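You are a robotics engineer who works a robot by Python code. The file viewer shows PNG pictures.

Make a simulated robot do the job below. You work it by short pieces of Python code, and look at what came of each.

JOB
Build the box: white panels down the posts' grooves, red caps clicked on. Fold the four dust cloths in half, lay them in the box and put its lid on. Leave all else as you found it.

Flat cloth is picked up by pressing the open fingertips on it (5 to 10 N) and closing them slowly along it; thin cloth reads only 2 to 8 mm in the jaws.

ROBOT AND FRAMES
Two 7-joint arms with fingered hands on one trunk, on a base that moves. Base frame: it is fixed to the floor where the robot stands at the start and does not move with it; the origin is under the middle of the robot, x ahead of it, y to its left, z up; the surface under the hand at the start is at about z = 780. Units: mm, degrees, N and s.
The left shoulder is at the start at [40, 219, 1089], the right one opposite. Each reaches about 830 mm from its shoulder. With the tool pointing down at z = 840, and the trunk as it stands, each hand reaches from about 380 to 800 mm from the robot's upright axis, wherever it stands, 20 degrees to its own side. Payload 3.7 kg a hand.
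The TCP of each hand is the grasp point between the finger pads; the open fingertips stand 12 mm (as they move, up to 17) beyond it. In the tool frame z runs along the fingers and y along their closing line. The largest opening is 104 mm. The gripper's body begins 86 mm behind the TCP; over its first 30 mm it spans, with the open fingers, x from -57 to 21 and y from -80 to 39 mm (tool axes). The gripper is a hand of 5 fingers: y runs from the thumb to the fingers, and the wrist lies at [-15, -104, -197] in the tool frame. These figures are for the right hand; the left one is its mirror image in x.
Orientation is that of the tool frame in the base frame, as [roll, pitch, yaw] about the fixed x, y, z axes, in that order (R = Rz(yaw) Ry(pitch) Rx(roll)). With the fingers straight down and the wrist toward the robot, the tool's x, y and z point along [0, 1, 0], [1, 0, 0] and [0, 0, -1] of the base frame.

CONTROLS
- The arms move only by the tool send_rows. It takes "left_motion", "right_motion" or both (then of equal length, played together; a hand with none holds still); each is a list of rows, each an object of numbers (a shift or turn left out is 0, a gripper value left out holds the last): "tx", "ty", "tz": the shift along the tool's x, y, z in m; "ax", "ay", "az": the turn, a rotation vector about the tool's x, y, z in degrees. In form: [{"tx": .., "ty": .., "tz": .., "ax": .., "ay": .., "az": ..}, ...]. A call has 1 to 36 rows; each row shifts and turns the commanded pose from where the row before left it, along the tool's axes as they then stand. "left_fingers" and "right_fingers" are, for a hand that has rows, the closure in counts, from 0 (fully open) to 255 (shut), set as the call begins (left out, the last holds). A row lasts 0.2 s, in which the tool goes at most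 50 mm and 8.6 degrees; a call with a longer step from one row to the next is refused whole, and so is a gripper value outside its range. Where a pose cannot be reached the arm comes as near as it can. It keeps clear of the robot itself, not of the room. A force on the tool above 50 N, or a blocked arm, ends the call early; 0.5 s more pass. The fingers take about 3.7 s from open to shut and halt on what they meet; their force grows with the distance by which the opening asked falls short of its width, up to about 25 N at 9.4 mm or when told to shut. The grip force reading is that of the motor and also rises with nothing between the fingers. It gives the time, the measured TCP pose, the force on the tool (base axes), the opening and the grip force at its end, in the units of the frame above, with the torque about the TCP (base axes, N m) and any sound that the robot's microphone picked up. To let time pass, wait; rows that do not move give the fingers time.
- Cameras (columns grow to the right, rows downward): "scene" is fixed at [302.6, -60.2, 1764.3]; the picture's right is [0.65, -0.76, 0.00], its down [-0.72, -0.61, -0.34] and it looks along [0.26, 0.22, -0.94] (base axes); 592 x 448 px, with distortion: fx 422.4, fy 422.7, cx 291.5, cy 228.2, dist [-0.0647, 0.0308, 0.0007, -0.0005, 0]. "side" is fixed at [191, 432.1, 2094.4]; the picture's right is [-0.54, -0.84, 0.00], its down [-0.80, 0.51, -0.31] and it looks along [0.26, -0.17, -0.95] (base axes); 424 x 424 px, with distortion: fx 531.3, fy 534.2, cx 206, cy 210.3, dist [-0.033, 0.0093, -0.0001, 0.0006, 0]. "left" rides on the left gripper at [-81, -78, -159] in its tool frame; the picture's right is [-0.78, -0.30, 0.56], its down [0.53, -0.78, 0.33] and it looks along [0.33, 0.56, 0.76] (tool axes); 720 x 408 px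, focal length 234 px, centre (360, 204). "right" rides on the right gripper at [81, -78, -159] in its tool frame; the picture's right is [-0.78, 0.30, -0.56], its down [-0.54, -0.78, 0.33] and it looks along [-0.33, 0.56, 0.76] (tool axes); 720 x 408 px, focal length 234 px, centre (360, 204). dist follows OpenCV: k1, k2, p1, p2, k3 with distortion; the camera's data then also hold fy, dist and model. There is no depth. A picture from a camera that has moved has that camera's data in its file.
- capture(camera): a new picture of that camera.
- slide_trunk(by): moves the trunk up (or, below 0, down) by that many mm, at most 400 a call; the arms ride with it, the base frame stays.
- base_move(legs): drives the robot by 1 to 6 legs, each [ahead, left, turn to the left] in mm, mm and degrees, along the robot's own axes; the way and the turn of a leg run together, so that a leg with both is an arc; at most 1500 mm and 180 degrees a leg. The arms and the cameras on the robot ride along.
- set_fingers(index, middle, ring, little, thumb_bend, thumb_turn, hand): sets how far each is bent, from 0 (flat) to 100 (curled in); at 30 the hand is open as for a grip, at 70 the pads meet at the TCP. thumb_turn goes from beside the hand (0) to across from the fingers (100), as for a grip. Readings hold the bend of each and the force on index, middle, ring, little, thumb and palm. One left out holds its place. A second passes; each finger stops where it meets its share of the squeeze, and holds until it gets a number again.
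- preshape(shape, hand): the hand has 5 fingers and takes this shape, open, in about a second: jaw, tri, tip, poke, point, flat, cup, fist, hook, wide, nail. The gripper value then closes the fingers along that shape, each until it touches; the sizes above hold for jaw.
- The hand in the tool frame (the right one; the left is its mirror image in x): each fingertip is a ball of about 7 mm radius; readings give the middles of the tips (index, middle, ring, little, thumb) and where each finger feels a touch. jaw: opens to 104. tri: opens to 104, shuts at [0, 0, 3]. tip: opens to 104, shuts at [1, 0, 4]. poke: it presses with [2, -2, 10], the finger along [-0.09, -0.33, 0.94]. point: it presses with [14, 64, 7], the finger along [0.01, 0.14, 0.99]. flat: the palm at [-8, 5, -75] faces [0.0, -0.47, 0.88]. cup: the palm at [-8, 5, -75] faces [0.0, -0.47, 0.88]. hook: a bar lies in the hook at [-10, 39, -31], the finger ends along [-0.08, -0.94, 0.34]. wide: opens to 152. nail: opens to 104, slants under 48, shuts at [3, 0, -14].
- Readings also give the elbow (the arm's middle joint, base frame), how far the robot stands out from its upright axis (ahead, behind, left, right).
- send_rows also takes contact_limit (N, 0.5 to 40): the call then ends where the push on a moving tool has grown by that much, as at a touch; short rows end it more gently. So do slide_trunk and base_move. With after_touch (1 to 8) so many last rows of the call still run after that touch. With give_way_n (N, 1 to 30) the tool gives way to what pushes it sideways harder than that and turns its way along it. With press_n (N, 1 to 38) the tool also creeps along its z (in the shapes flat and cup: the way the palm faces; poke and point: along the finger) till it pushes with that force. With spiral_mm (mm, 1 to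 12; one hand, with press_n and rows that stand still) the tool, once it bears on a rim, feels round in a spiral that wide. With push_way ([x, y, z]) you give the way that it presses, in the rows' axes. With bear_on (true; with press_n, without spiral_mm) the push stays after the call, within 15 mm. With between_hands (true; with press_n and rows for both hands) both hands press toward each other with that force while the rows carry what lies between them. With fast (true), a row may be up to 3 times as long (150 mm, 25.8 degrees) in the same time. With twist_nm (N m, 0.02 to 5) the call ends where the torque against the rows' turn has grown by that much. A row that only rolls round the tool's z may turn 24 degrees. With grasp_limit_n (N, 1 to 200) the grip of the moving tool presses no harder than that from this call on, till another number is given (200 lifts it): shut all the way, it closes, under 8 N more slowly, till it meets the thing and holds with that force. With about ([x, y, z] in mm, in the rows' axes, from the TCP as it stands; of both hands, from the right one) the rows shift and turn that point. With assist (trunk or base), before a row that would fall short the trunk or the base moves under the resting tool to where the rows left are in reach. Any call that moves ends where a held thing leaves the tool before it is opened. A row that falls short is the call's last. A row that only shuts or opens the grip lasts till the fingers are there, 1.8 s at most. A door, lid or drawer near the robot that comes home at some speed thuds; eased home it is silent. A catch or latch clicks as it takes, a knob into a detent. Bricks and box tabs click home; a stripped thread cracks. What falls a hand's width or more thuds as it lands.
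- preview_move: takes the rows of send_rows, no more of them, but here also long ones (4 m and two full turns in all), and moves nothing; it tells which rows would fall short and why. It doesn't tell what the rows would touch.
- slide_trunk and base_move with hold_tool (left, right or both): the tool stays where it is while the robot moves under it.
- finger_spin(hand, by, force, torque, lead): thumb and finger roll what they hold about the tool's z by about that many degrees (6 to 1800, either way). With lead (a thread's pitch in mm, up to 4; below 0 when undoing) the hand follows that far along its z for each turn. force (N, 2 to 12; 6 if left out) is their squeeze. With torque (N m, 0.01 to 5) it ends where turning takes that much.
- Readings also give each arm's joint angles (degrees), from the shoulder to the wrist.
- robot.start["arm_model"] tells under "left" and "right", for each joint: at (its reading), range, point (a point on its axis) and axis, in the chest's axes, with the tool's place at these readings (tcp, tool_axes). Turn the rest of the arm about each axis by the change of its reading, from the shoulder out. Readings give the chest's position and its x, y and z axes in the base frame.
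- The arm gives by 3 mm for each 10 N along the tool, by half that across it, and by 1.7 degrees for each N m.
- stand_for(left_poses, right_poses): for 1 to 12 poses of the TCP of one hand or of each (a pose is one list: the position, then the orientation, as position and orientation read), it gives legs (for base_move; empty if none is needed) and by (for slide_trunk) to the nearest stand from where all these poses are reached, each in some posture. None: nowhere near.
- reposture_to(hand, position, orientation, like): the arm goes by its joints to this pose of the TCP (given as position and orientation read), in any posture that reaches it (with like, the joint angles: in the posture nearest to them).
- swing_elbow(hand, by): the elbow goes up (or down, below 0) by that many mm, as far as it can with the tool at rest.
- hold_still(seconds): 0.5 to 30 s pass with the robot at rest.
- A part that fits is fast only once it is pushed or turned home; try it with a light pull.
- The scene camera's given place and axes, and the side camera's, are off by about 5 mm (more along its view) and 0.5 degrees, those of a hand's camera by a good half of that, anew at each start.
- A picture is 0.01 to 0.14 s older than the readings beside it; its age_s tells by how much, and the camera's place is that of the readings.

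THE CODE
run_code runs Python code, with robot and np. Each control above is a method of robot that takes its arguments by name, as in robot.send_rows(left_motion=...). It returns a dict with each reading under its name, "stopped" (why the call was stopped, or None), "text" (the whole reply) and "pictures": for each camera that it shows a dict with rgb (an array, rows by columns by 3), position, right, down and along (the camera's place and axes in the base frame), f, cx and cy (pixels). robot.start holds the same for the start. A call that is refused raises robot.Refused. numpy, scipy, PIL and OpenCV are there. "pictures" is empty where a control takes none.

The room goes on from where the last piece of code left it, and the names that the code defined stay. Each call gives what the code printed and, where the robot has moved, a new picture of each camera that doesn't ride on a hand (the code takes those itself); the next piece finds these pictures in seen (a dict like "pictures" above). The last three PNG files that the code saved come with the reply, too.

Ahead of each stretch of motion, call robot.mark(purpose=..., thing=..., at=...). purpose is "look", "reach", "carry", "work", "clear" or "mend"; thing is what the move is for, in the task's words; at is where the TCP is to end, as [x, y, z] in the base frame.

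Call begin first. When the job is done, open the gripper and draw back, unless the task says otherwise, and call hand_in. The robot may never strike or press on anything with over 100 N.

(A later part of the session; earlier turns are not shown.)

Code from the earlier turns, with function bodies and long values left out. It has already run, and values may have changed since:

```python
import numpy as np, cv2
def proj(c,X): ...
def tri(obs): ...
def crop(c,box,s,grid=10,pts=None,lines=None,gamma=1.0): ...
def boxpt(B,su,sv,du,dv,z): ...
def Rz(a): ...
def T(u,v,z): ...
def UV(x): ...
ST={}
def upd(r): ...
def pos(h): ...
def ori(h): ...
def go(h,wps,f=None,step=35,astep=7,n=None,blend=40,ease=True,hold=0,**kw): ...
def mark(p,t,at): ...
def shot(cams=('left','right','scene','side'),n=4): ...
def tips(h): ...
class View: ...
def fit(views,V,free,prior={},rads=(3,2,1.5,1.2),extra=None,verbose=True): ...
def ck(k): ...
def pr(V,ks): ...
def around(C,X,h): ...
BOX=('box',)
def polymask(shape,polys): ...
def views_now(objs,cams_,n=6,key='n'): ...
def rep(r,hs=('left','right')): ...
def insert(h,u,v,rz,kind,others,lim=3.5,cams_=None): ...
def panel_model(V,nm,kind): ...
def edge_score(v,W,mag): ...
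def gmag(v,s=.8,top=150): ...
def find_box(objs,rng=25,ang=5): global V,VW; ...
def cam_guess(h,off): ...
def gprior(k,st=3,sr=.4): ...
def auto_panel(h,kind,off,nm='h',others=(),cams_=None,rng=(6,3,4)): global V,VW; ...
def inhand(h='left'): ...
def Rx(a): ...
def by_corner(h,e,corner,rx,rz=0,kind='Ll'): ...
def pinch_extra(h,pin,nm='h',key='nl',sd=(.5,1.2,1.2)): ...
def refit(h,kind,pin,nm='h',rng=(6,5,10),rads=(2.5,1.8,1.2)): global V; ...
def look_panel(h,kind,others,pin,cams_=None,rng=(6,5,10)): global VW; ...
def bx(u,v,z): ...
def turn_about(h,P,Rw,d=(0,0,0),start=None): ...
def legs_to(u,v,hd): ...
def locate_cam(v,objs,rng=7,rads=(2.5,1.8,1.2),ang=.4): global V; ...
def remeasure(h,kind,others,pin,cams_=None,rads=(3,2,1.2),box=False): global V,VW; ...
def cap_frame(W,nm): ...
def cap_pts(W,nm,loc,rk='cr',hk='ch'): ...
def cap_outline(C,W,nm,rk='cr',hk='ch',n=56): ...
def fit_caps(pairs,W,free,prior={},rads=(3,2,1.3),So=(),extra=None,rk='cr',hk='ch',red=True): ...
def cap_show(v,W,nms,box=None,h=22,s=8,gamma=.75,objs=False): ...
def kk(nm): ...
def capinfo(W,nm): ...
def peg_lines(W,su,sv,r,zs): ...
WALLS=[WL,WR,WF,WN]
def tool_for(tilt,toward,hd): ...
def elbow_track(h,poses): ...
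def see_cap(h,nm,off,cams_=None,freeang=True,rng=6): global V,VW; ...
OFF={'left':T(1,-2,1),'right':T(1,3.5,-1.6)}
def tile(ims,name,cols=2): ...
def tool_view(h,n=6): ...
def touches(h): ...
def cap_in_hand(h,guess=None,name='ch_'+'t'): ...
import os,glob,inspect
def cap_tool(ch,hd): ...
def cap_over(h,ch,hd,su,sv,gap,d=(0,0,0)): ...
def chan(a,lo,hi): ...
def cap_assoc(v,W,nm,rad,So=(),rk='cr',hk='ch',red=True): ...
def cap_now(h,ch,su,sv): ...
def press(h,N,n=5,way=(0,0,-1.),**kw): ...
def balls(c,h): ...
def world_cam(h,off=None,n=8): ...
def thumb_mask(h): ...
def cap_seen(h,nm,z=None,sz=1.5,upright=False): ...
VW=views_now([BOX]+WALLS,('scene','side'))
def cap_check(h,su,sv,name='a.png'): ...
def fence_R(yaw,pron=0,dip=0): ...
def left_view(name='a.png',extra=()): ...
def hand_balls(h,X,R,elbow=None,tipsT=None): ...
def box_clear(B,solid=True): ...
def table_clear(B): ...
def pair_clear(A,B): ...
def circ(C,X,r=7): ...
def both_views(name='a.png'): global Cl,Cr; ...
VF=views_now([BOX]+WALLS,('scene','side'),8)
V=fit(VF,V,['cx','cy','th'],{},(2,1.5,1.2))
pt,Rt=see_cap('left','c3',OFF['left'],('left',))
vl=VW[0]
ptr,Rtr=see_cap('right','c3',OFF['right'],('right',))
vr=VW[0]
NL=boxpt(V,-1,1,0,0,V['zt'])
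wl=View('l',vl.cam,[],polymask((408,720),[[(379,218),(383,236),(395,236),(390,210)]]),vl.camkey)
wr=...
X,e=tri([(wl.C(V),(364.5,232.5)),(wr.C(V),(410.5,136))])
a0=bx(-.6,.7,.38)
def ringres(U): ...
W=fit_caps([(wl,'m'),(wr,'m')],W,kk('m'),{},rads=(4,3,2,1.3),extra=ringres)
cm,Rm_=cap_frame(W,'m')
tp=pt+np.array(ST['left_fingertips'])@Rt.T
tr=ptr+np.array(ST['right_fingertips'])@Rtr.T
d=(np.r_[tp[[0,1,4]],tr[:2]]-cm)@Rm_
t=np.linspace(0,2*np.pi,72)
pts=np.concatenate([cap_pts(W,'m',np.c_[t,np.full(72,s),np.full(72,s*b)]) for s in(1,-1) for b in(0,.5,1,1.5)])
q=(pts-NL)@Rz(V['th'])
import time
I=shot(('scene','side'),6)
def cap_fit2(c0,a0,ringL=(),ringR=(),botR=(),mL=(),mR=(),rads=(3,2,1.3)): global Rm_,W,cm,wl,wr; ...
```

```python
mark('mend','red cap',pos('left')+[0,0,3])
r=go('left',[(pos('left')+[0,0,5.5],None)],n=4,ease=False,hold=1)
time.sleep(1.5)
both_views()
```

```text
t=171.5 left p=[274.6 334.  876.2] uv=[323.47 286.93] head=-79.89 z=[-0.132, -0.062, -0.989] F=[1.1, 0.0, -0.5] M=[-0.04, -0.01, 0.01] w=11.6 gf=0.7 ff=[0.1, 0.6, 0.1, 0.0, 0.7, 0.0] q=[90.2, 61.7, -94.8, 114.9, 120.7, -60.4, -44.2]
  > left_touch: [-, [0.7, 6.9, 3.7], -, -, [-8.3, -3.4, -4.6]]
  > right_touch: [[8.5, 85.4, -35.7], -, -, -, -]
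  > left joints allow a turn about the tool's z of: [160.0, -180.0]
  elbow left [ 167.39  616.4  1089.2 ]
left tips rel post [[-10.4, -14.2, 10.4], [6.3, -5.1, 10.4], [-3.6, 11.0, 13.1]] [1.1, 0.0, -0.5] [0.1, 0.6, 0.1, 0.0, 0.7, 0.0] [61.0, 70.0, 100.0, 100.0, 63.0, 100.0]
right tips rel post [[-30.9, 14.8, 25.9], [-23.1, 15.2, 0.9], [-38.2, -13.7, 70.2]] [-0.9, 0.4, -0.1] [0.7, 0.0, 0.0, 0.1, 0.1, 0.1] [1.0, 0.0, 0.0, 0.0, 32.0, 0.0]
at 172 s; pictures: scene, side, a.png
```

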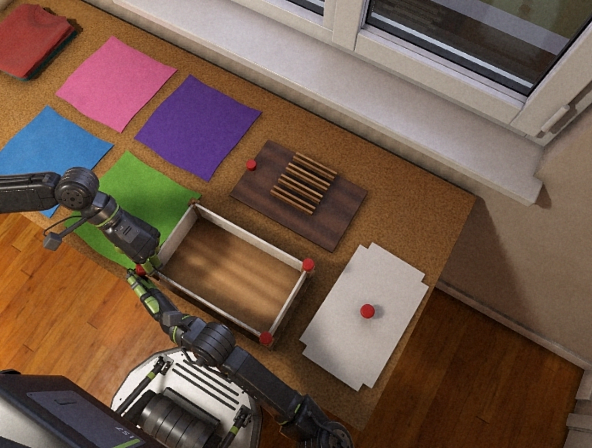

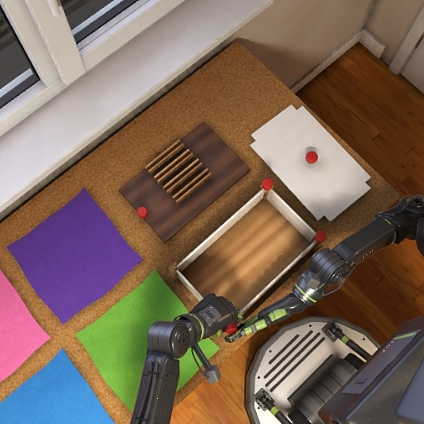

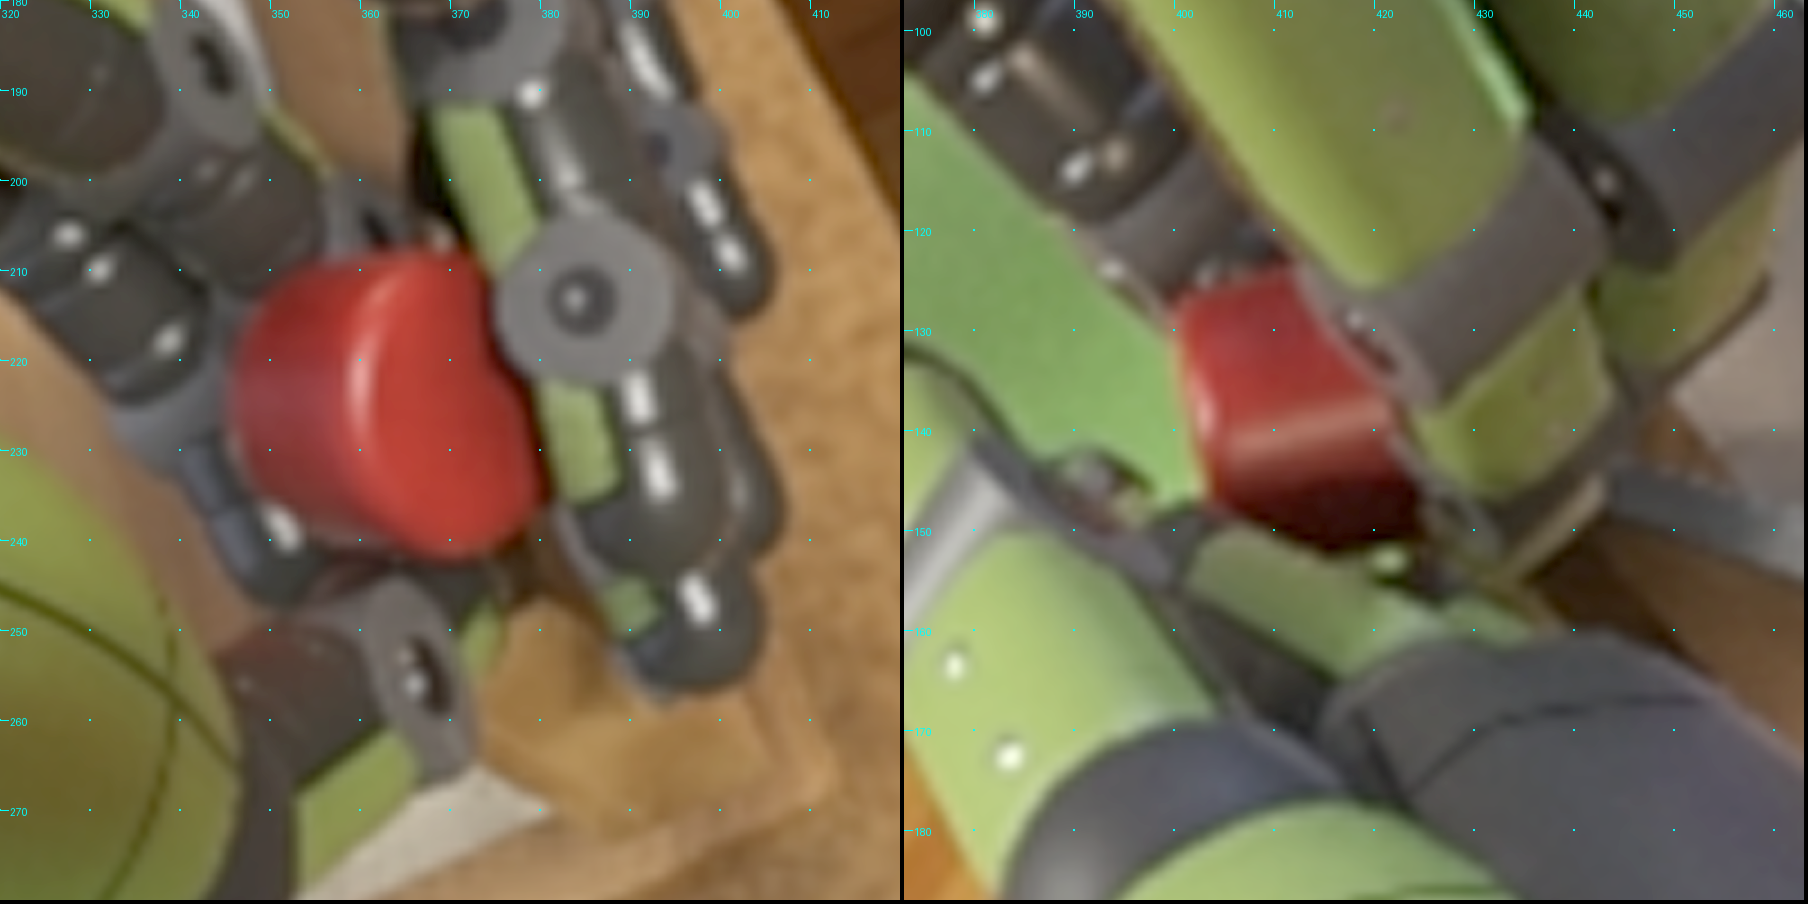

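```python
VF=views_now([BOX]+WALLS,('scene','side'),8); V=fit(VF,V,['cx','cy','th'],{},(2,1.5,1.2)); pr(V,['cx','cy','th'])
pt,Rt=see_cap('left','c3',OFF['left'],('left',)); NL=boxpt(V,-1,1,0,0,V['zt'])
cap_fit2((-13,-2,25),(-.9,.25,.33),ringL=[(359.7,222),(360.5,217),(362.5,212),(359.7,228),(362,235.5)],ringR=[(403,138),(402,132),(403.5,144)],
  mL=[[(371,205),(374,215),(378,225),(381,236),(395,244),(390,200)]],mR=[[(410,120),(417,132),(421,140),(424,150),(440,130),(420,110)],[(396,146),(405,147),(412,150),(425,153),(425,165),(396,160)]])
print(((tips('left')+OFF['left']-NL)@Rz(V['th']))[[0,1,4]],((tips('right')+OFF['right']-NL)@Rz(V['th']))[:3],ST['left_fingertips'])
tile([cap_show(View(v.key,v.cam,[],v.mask*0,v.camkey),W,'m',h=15,s=24) for v in VF],'b.png',2)
```

```text
n [391, 338] rms 0.38
cx=389.44±0.08  cy=192.92±0.08  th=10.41±0.05
n [263] rms 0.56
left true-told UV [-0.39 -1.45 -0.18] [ 0.26 -0.84  0.1 ]
cap in tool (world model) [255.69 151.69  58.62]
n [50, 24] rms 0.9
cap rel post (box axes) [-12.65   0.4   26.55] axis [-0.7   0.57  0.42] tilt 65 toward 141 right cam shift [-2.4, 1.2, 0.8]
tips in cap frame r,z [[13.5, -18.2], [11.9, -24.7], [19.8, -7.3], [10.4, 20.8], [31.2, 4.9]]
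outermost [-27.5   -0.98  25.8 ] lowest [-10.55  -0.92  11.7 ] highest [-14.68   1.81  41.4 ]
[[ -8.69 -13.76   9.33]
 [  8.07  -4.64   9.33]
 [ -1.87  11.43  12.07]] [[-30.11  15.7   25.94]
 [-22.31  16.08   0.85]
 [-26.6   -0.36 -16.24]] [[-9.9, 19.6, 3.7], [6.6, 10.4, 1.0], [25.9, -3.4, -66.3], [36.9, -5.9, -71.1], [-3.8, -5.5, -0.9]]
at 172 s; pictures: a.png, b.png
```

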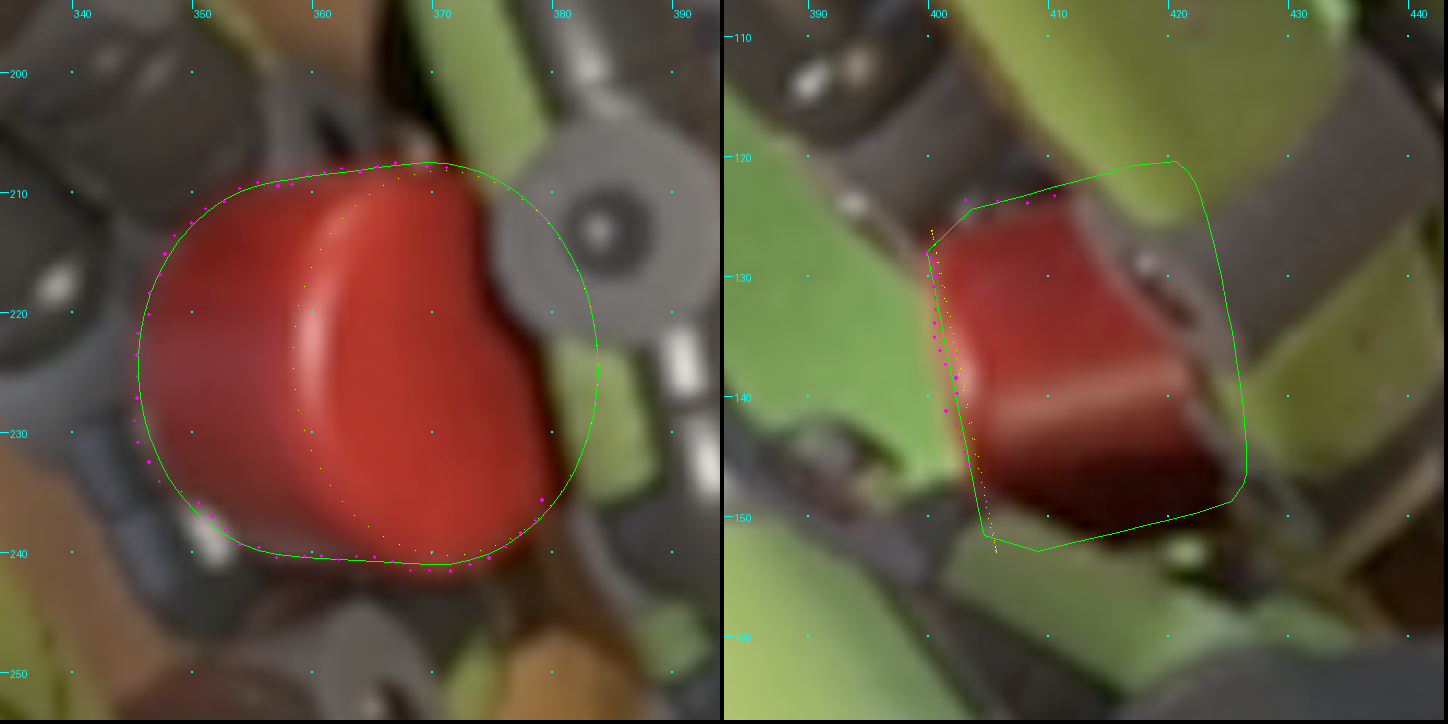

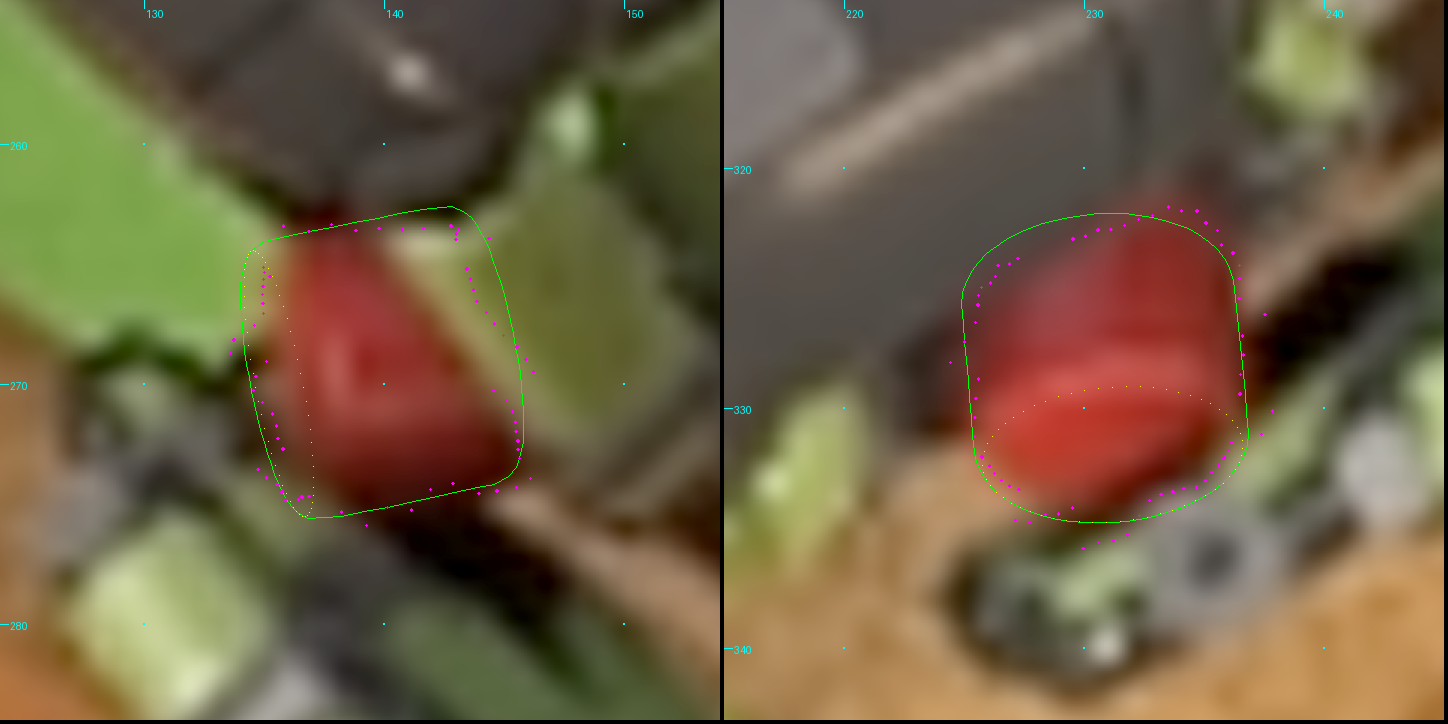

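```python
print('right contact rel post',(pos('right')+OFF['right']+ori('right')@[8.5,85.4,-35.7]-NL)@Rz(V['th']))
Xf=pos('right')+bx(5.5,-5,6); mark('mend','red cap',Xf)
r=go('right',[(Xf,None)],n=6,ease=False,contact_limit=4)
time.sleep(1.5)
both_views()
```

```text
right contact rel post [-25.77  -0.43  28.82]
STOPPED: stopped in row 2 (left hand): the held thing left the tool; the commanded pose is now the measured one
t=172.5 right p=[168.8 277.  903.3] uv=[210.05 247.18] head=48.92 z=[-0.779, 0.577, -0.247] F=[-0.3, 0.8, -0.7] M=[0.02, -0.06, 0.15] w=0.0 gf=0.1 ff=[0.0, 0.1, 0.0, 0.0, 0.0, 0.0] q=[41.0, 30.1, -65.0, 126.8, -107.1, 44.2, -104.4]
  > left_touch: [-, [9.6, 9.8, 8.9], -, -, -]
  > right joints allow a turn about the tool's z of: [360.0, -30.0]
  > stopped in row 2 (left hand): the held thing left the tool; the commanded pose is now the measured one
  elbow right [ 208.6  -234.42  882.  ]
left tips rel post [[-7.4, -9.0, 9.9], [8.1, -5.7, 9.3], [0.8, 15.2, 8.8]] [0.2, -0.1, 0.4] [0.0, 0.4, 0.1, 0.0, 0.1, 0.1] [64.0, 68.0, 100.0, 100.0, 65.0, 100.0]
right tips rel post [[-27.0, 15.8, 26.2], [-20.1, 15.6, 1.8], [-35.3, -13.3, 71.1]] [-0.3, 0.8, -0.7] [0.0, 0.1, 0.0, 0.0, 0.0, 0.0] [1.0, 0.0, 0.0, 0.0, 32.0, 0.0]
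at 173 s; pictures: scene, side, a.png
```

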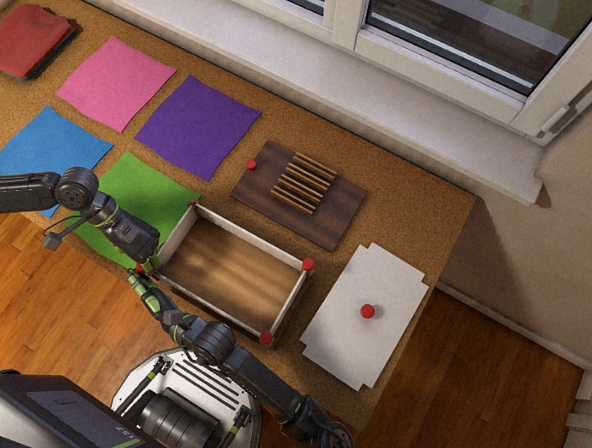

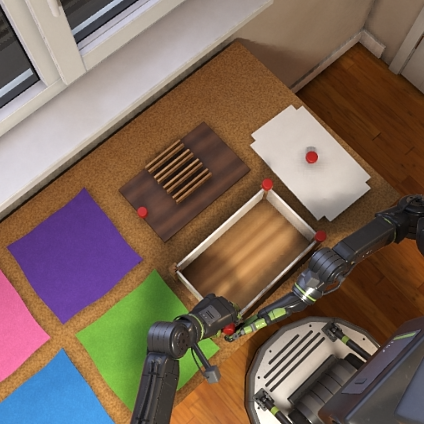

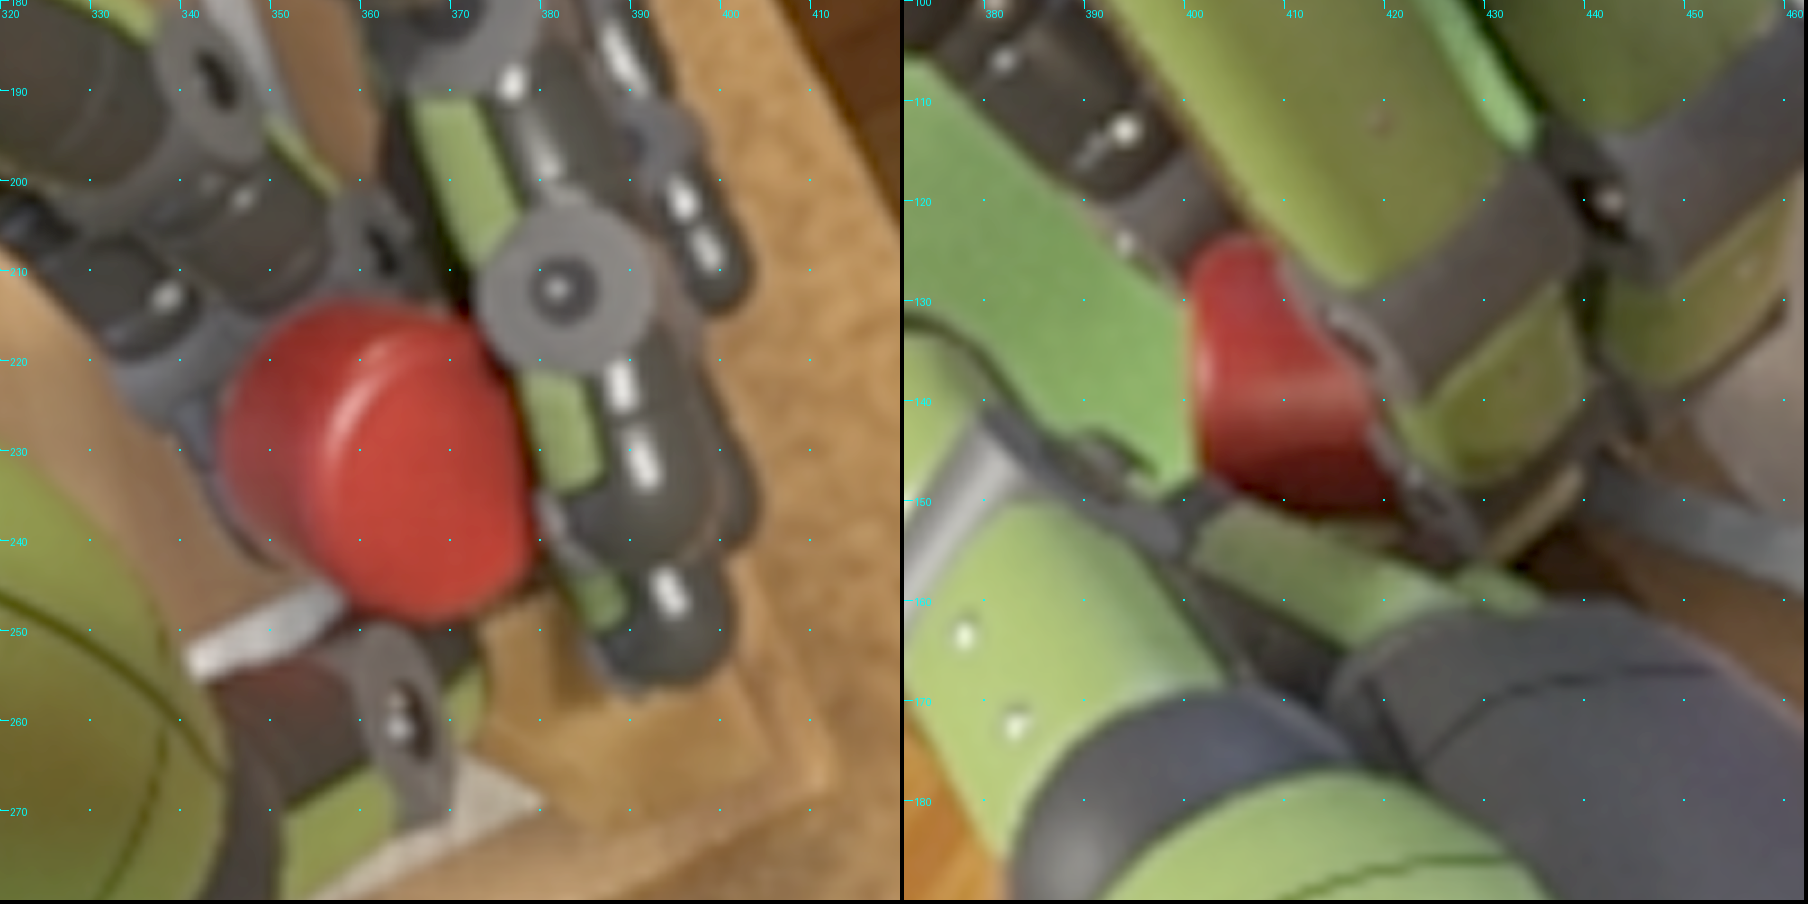

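```python
cap_fit2((-10,4,24.5),(-.55,.7,.42),ringL=[(357.5,227),(360,222),(364,218.5),(355.5,234),(356,241)],ringR=[(402,137),(401.5,131),(402.5,143)],
  mL=[[(372,210),(375,220),(378,232),(380,240),(395,244),(390,200)]],mR=[[(407,120),(414,132),(418,140),(421,150),(440,130),(420,110)],[(396,146),(405,147),(412,150),(425,153),(425,165),(396,160)]])
os.rename('a.png','b.png')
Xf=pos('right')+bx(3.5,-4.5,6); mark('mend','red cap',Xf)
r=go('right',[(Xf,None)],n=6,ease=False,contact_limit=4)
time.sleep(1.5)
both_views()
```

```text
n [52, 23] rms 0.92
cap rel post (box axes) [-9.8   4.41 25.5 ] axis [-0.57  0.68  0.46] tilt 63 toward 130 right cam shift [-3.4, -0.3, -0.3]
tips in cap frame r,z [[10.9, -17.6], [9.1, -24.6], [21.6, -6.3], [10.2, 17.9], [28.1, 2.7]]
outermost [-24.84   4.    25.81] lowest [-8.73  2.82 10.57] highest [-10.78   6.07  40.43]
t=174.3 right p=[172.4 272.4 909.7] uv=[212.89 242.08] head=48.92 z=[-0.779, 0.577, -0.246] F=[-1.1, 0.9, -1.0] M=[0.07, -0.03, 0.19] w=0.0 gf=0.1 ff=[0.1, 0.0, 0.0, 0.1, 0.0, 0.0] q=[41.8, 30.8, -64.2, 127.1, -105.4, 44.6, -104.7]
  > left_touch: [[-15.9, 20.7, -11.2], [11.8, 4.1, 11.3], -, -, [-3.9, -6.0, -4.7]]
  > right_touch: [-, [-9.7, 90.9, -43.7], -, -, -]
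  > right joints allow a turn about the tool's z of: [360.0, -30.0]
  elbow right [ 210.48 -237.86  886.  ]
left tips rel post [[-7.9, -8.7, 11.4], [11.7, -0.4, 9.0], [1.7, 14.2, 12.2]] [1.6, -2.3, 3.0] [0.0, 4.9, 0.0, 0.0, 0.5, 0.0] [65.0, 71.0, 100.0, 100.0, 65.0, 100.0]
right tips rel post [[-25.0, 10.0, 32.2], [-17.4, 10.4, 8.1], [-32.5, -18.5, 77.4]] [-1.1, 0.9, -1.0] [0.1, 0.0, 0.0, 0.1, 0.0, 0.0] [1.0, 0.0, 0.0, 0.0, 32.0, 0.0]
at 176 s; pictures: scene, side, b.png, a.png
```

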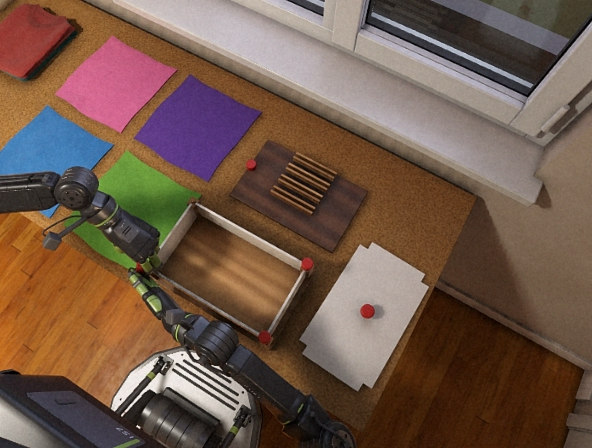

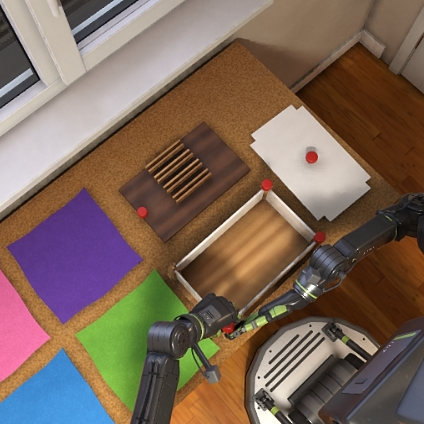

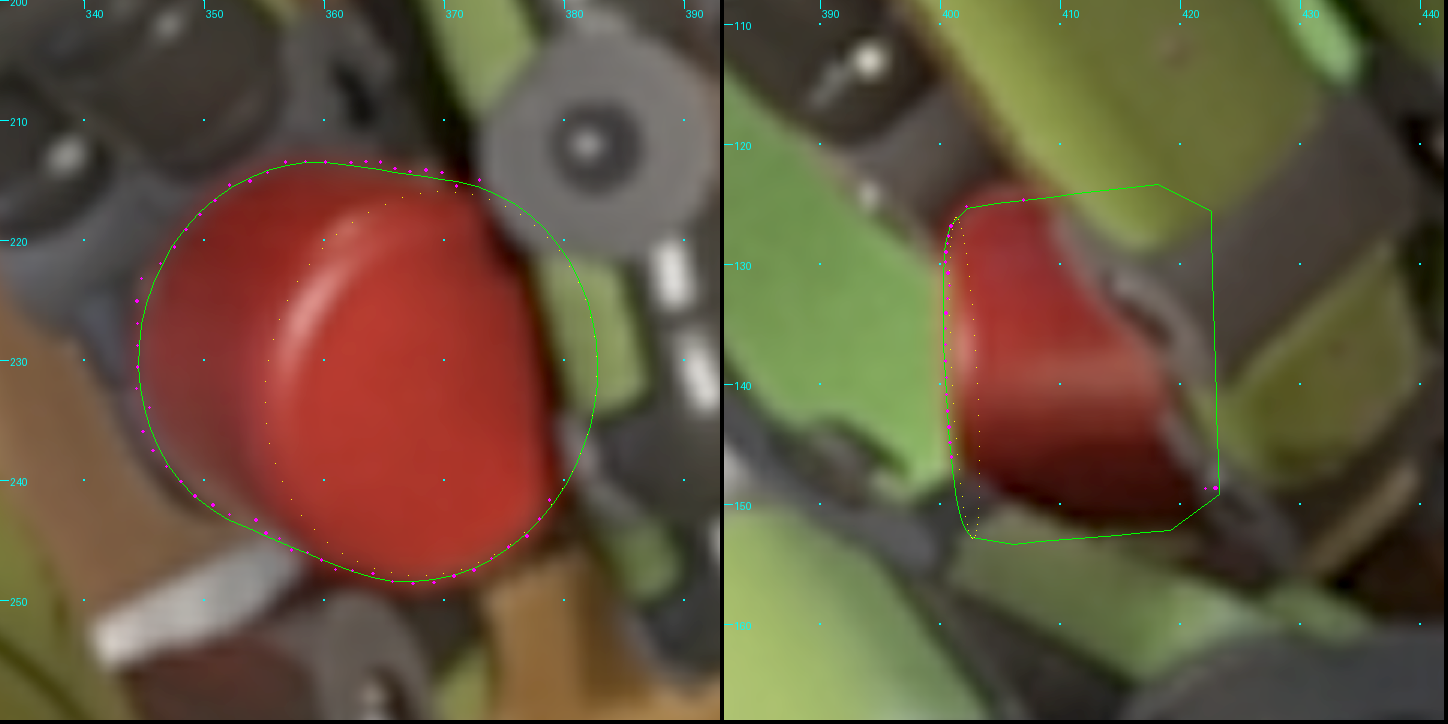

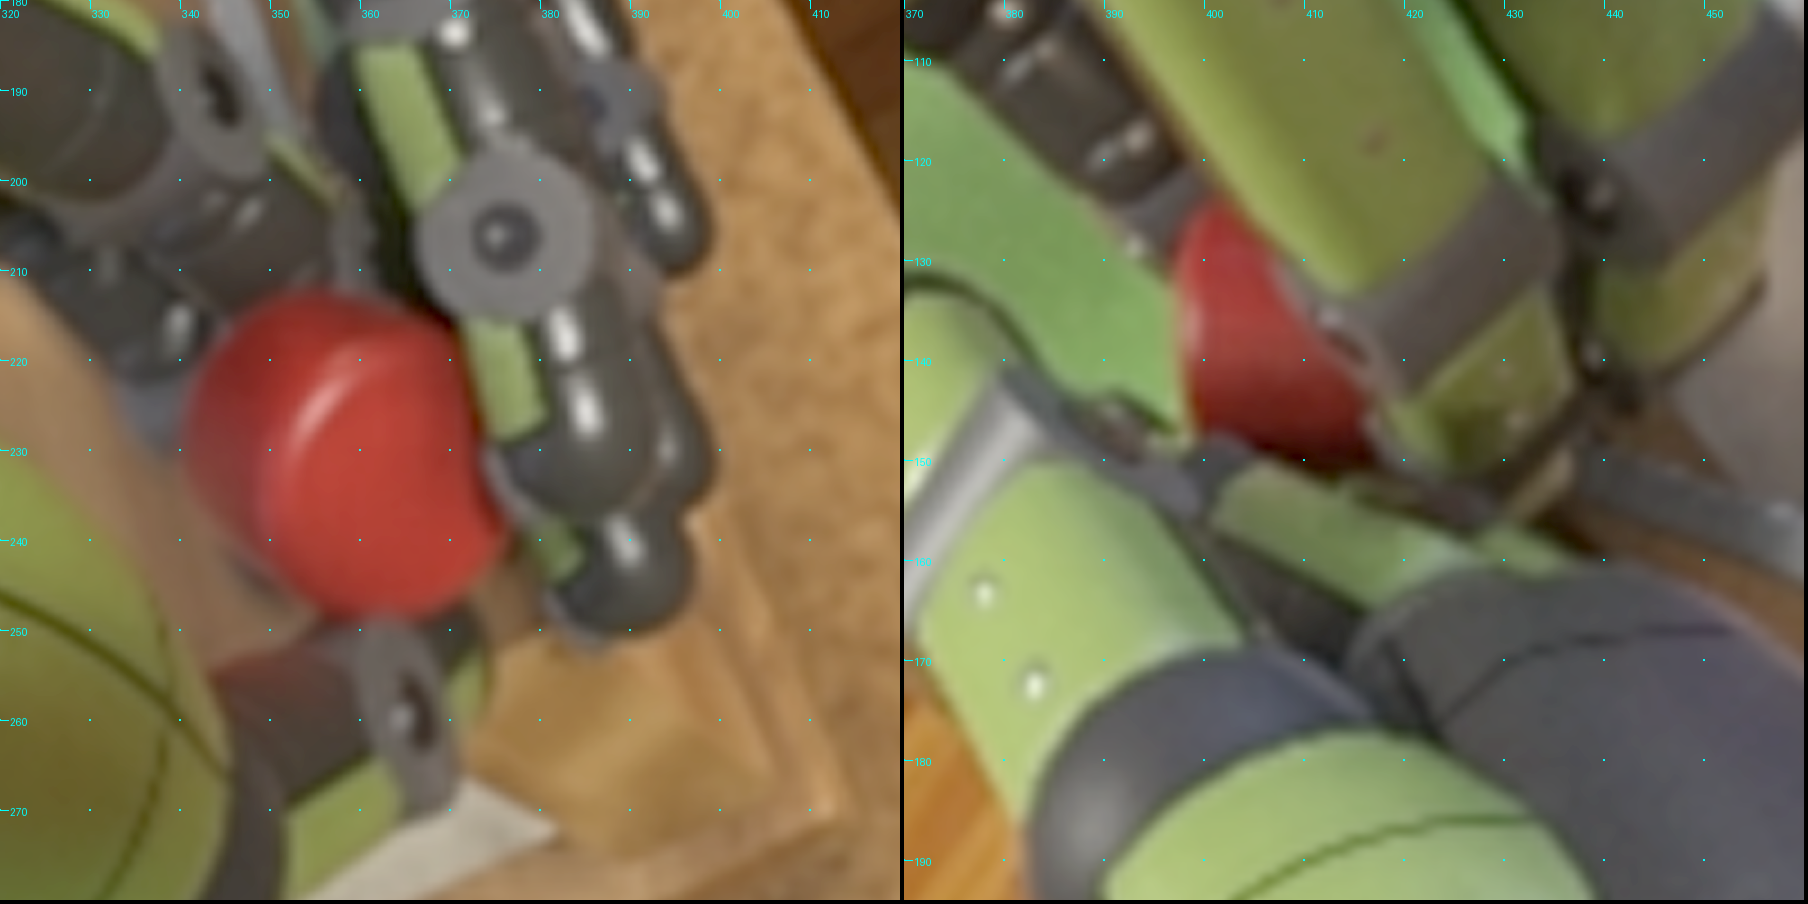

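```python
mark('mend','red cap',pos('left')+[0,0,3])
r=go('left',[(pos('left')+[0,0,4.5],None)],n=3,ease=False)
r=upd(robot.set_fingers(hand='left',index=59,middle=59)); rep(r,('left',))
time.sleep(1.5)
both_views()
```

```text
t=177.4 left p=[274.6 334.4 880. ] uv=[323.53 287.33] head=-79.90 z=[-0.134, -0.06, -0.989] F=[2.5, 0.1, -1.1] M=[0.04, 0.0, 0.04] w=7.6 gf=0.0 ff=[0.0, 0.0, 0.1, 0.1, 0.1, 0.1] q=[90.5, 61.8, -94.6, 114.9, 120.9, -60.9, -43.9]
  > left_touch: [[-17.6, 22.9, -6.6], -, -, -, -]
  > right_touch: [-, [-8.4, 90.9, -44.8], -, -, -]
  > left joints allow a turn about the tool's z of: [160.0, -180.0]
  elbow left [ 167.5   616.49 1089.9 ]
t=178.4 left p=[274.2 334.4 880.8] uv=[323.14 287.39] head=-79.89 z=[-0.134, -0.062, -0.989] F=[-0.2, 0.2, 0.0] M=[-0.01, -0.06, 0.04] w=20.8 gf=0.0 ff=[0.0, 0.0, 0.0, 0.1, 0.0, 0.1] q=[90.6, 61.8, -94.5, 115.0, 121.0, -60.9, -43.9]
  > left_mean force: [0.79, 0.25, -0.39]
  > right_mean force: [-1.05, 0.49, -0.5]
  elbow left [ 167.57  616.27 1091.1 ]
left tips rel post [[-5.3, -14.9, 14.0], [11.0, -15.1, 10.9], [3.4, 20.1, 13.0]] [-0.2, 0.2, 0.0] [0.0, 0.0, 0.0, 0.1, 0.0, 0.1] [59.0, 59.0, 100.0, 100.0, 64.0, 100.0]
right tips rel post [[-22.7, 9.6, 33.3], [-16.3, 9.4, 8.0], [-31.6, -18.6, 77.5]] [-0.6, 0.6, -0.7] [0.0, 0.0, 0.1, 0.0, 0.0, 0.0] [0.0, 0.0, 0.0, 0.0, 32.0, 0.0]
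at 179 s; pictures: scene, side, a.png
```

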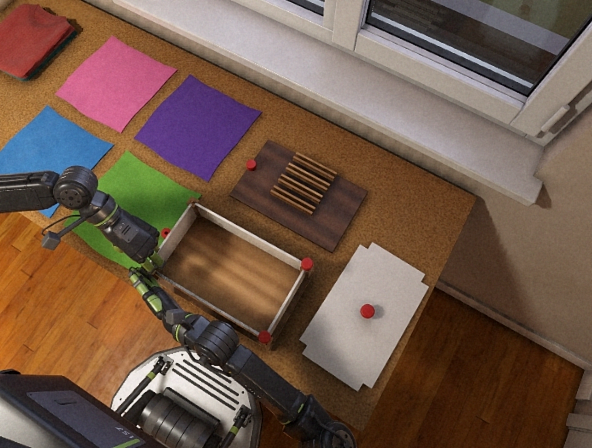

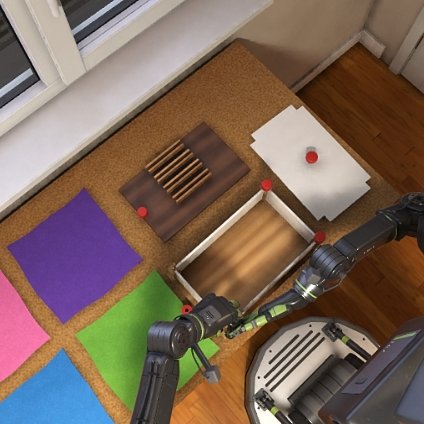

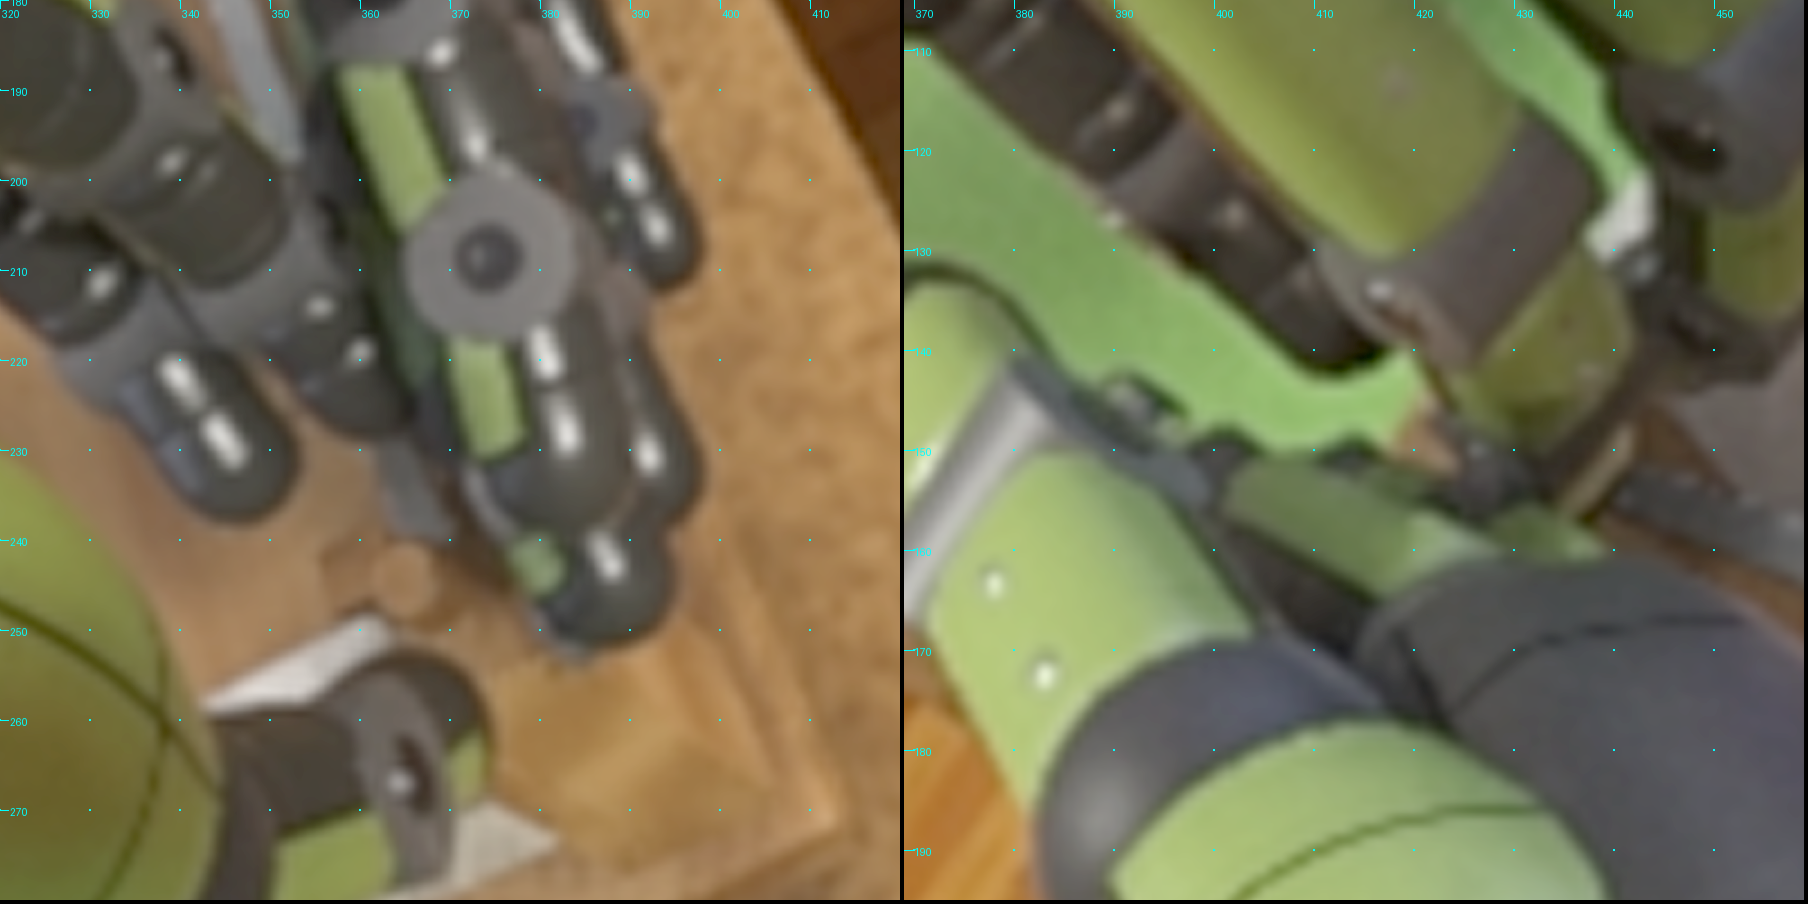

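```python
VF=views_now([BOX]+WALLS,('scene','side'),10); V=fit(VF,V,['cx','cy','th'],{},(2,1.5,1.2)); pr(V,['cx','cy','th'])
Cs,Ci=[v.C(V) for v in VF]
X,e=tri([(Cs,(166,233)),(Ci,(186,311))]); print(UV(X),e, Rz(-V['th'])@(X-[V['cx'],V['cy'],0]))
Cl=world_cam('left');Cr=world_cam('right'); print(proj(Cl,X),proj(Cr,X))
tile([crop(Cs,around(Cs,X,20),18,gamma=.7),crop(Ci,around(Ci,X,20),18,gamma=.7),crop(Cl,(0,0,720,408),1,grid=0,pts=[X]),crop(Cr,around(Cr,X,40),9,gamma=.7,pts=[X])],'a.png')
```

```text
n [365, 329] rms 0.38
cx=389.49±0.08  cy=196.46±0.07  th=10.34±0.05
[415.95 324.38 793.66] [-0.16  0.24 -0.18 -0.22] [  4.97 191.21 793.66]
[333.19 333.25] [471.85 105.31]
at 179 s; pictures: a.png
```

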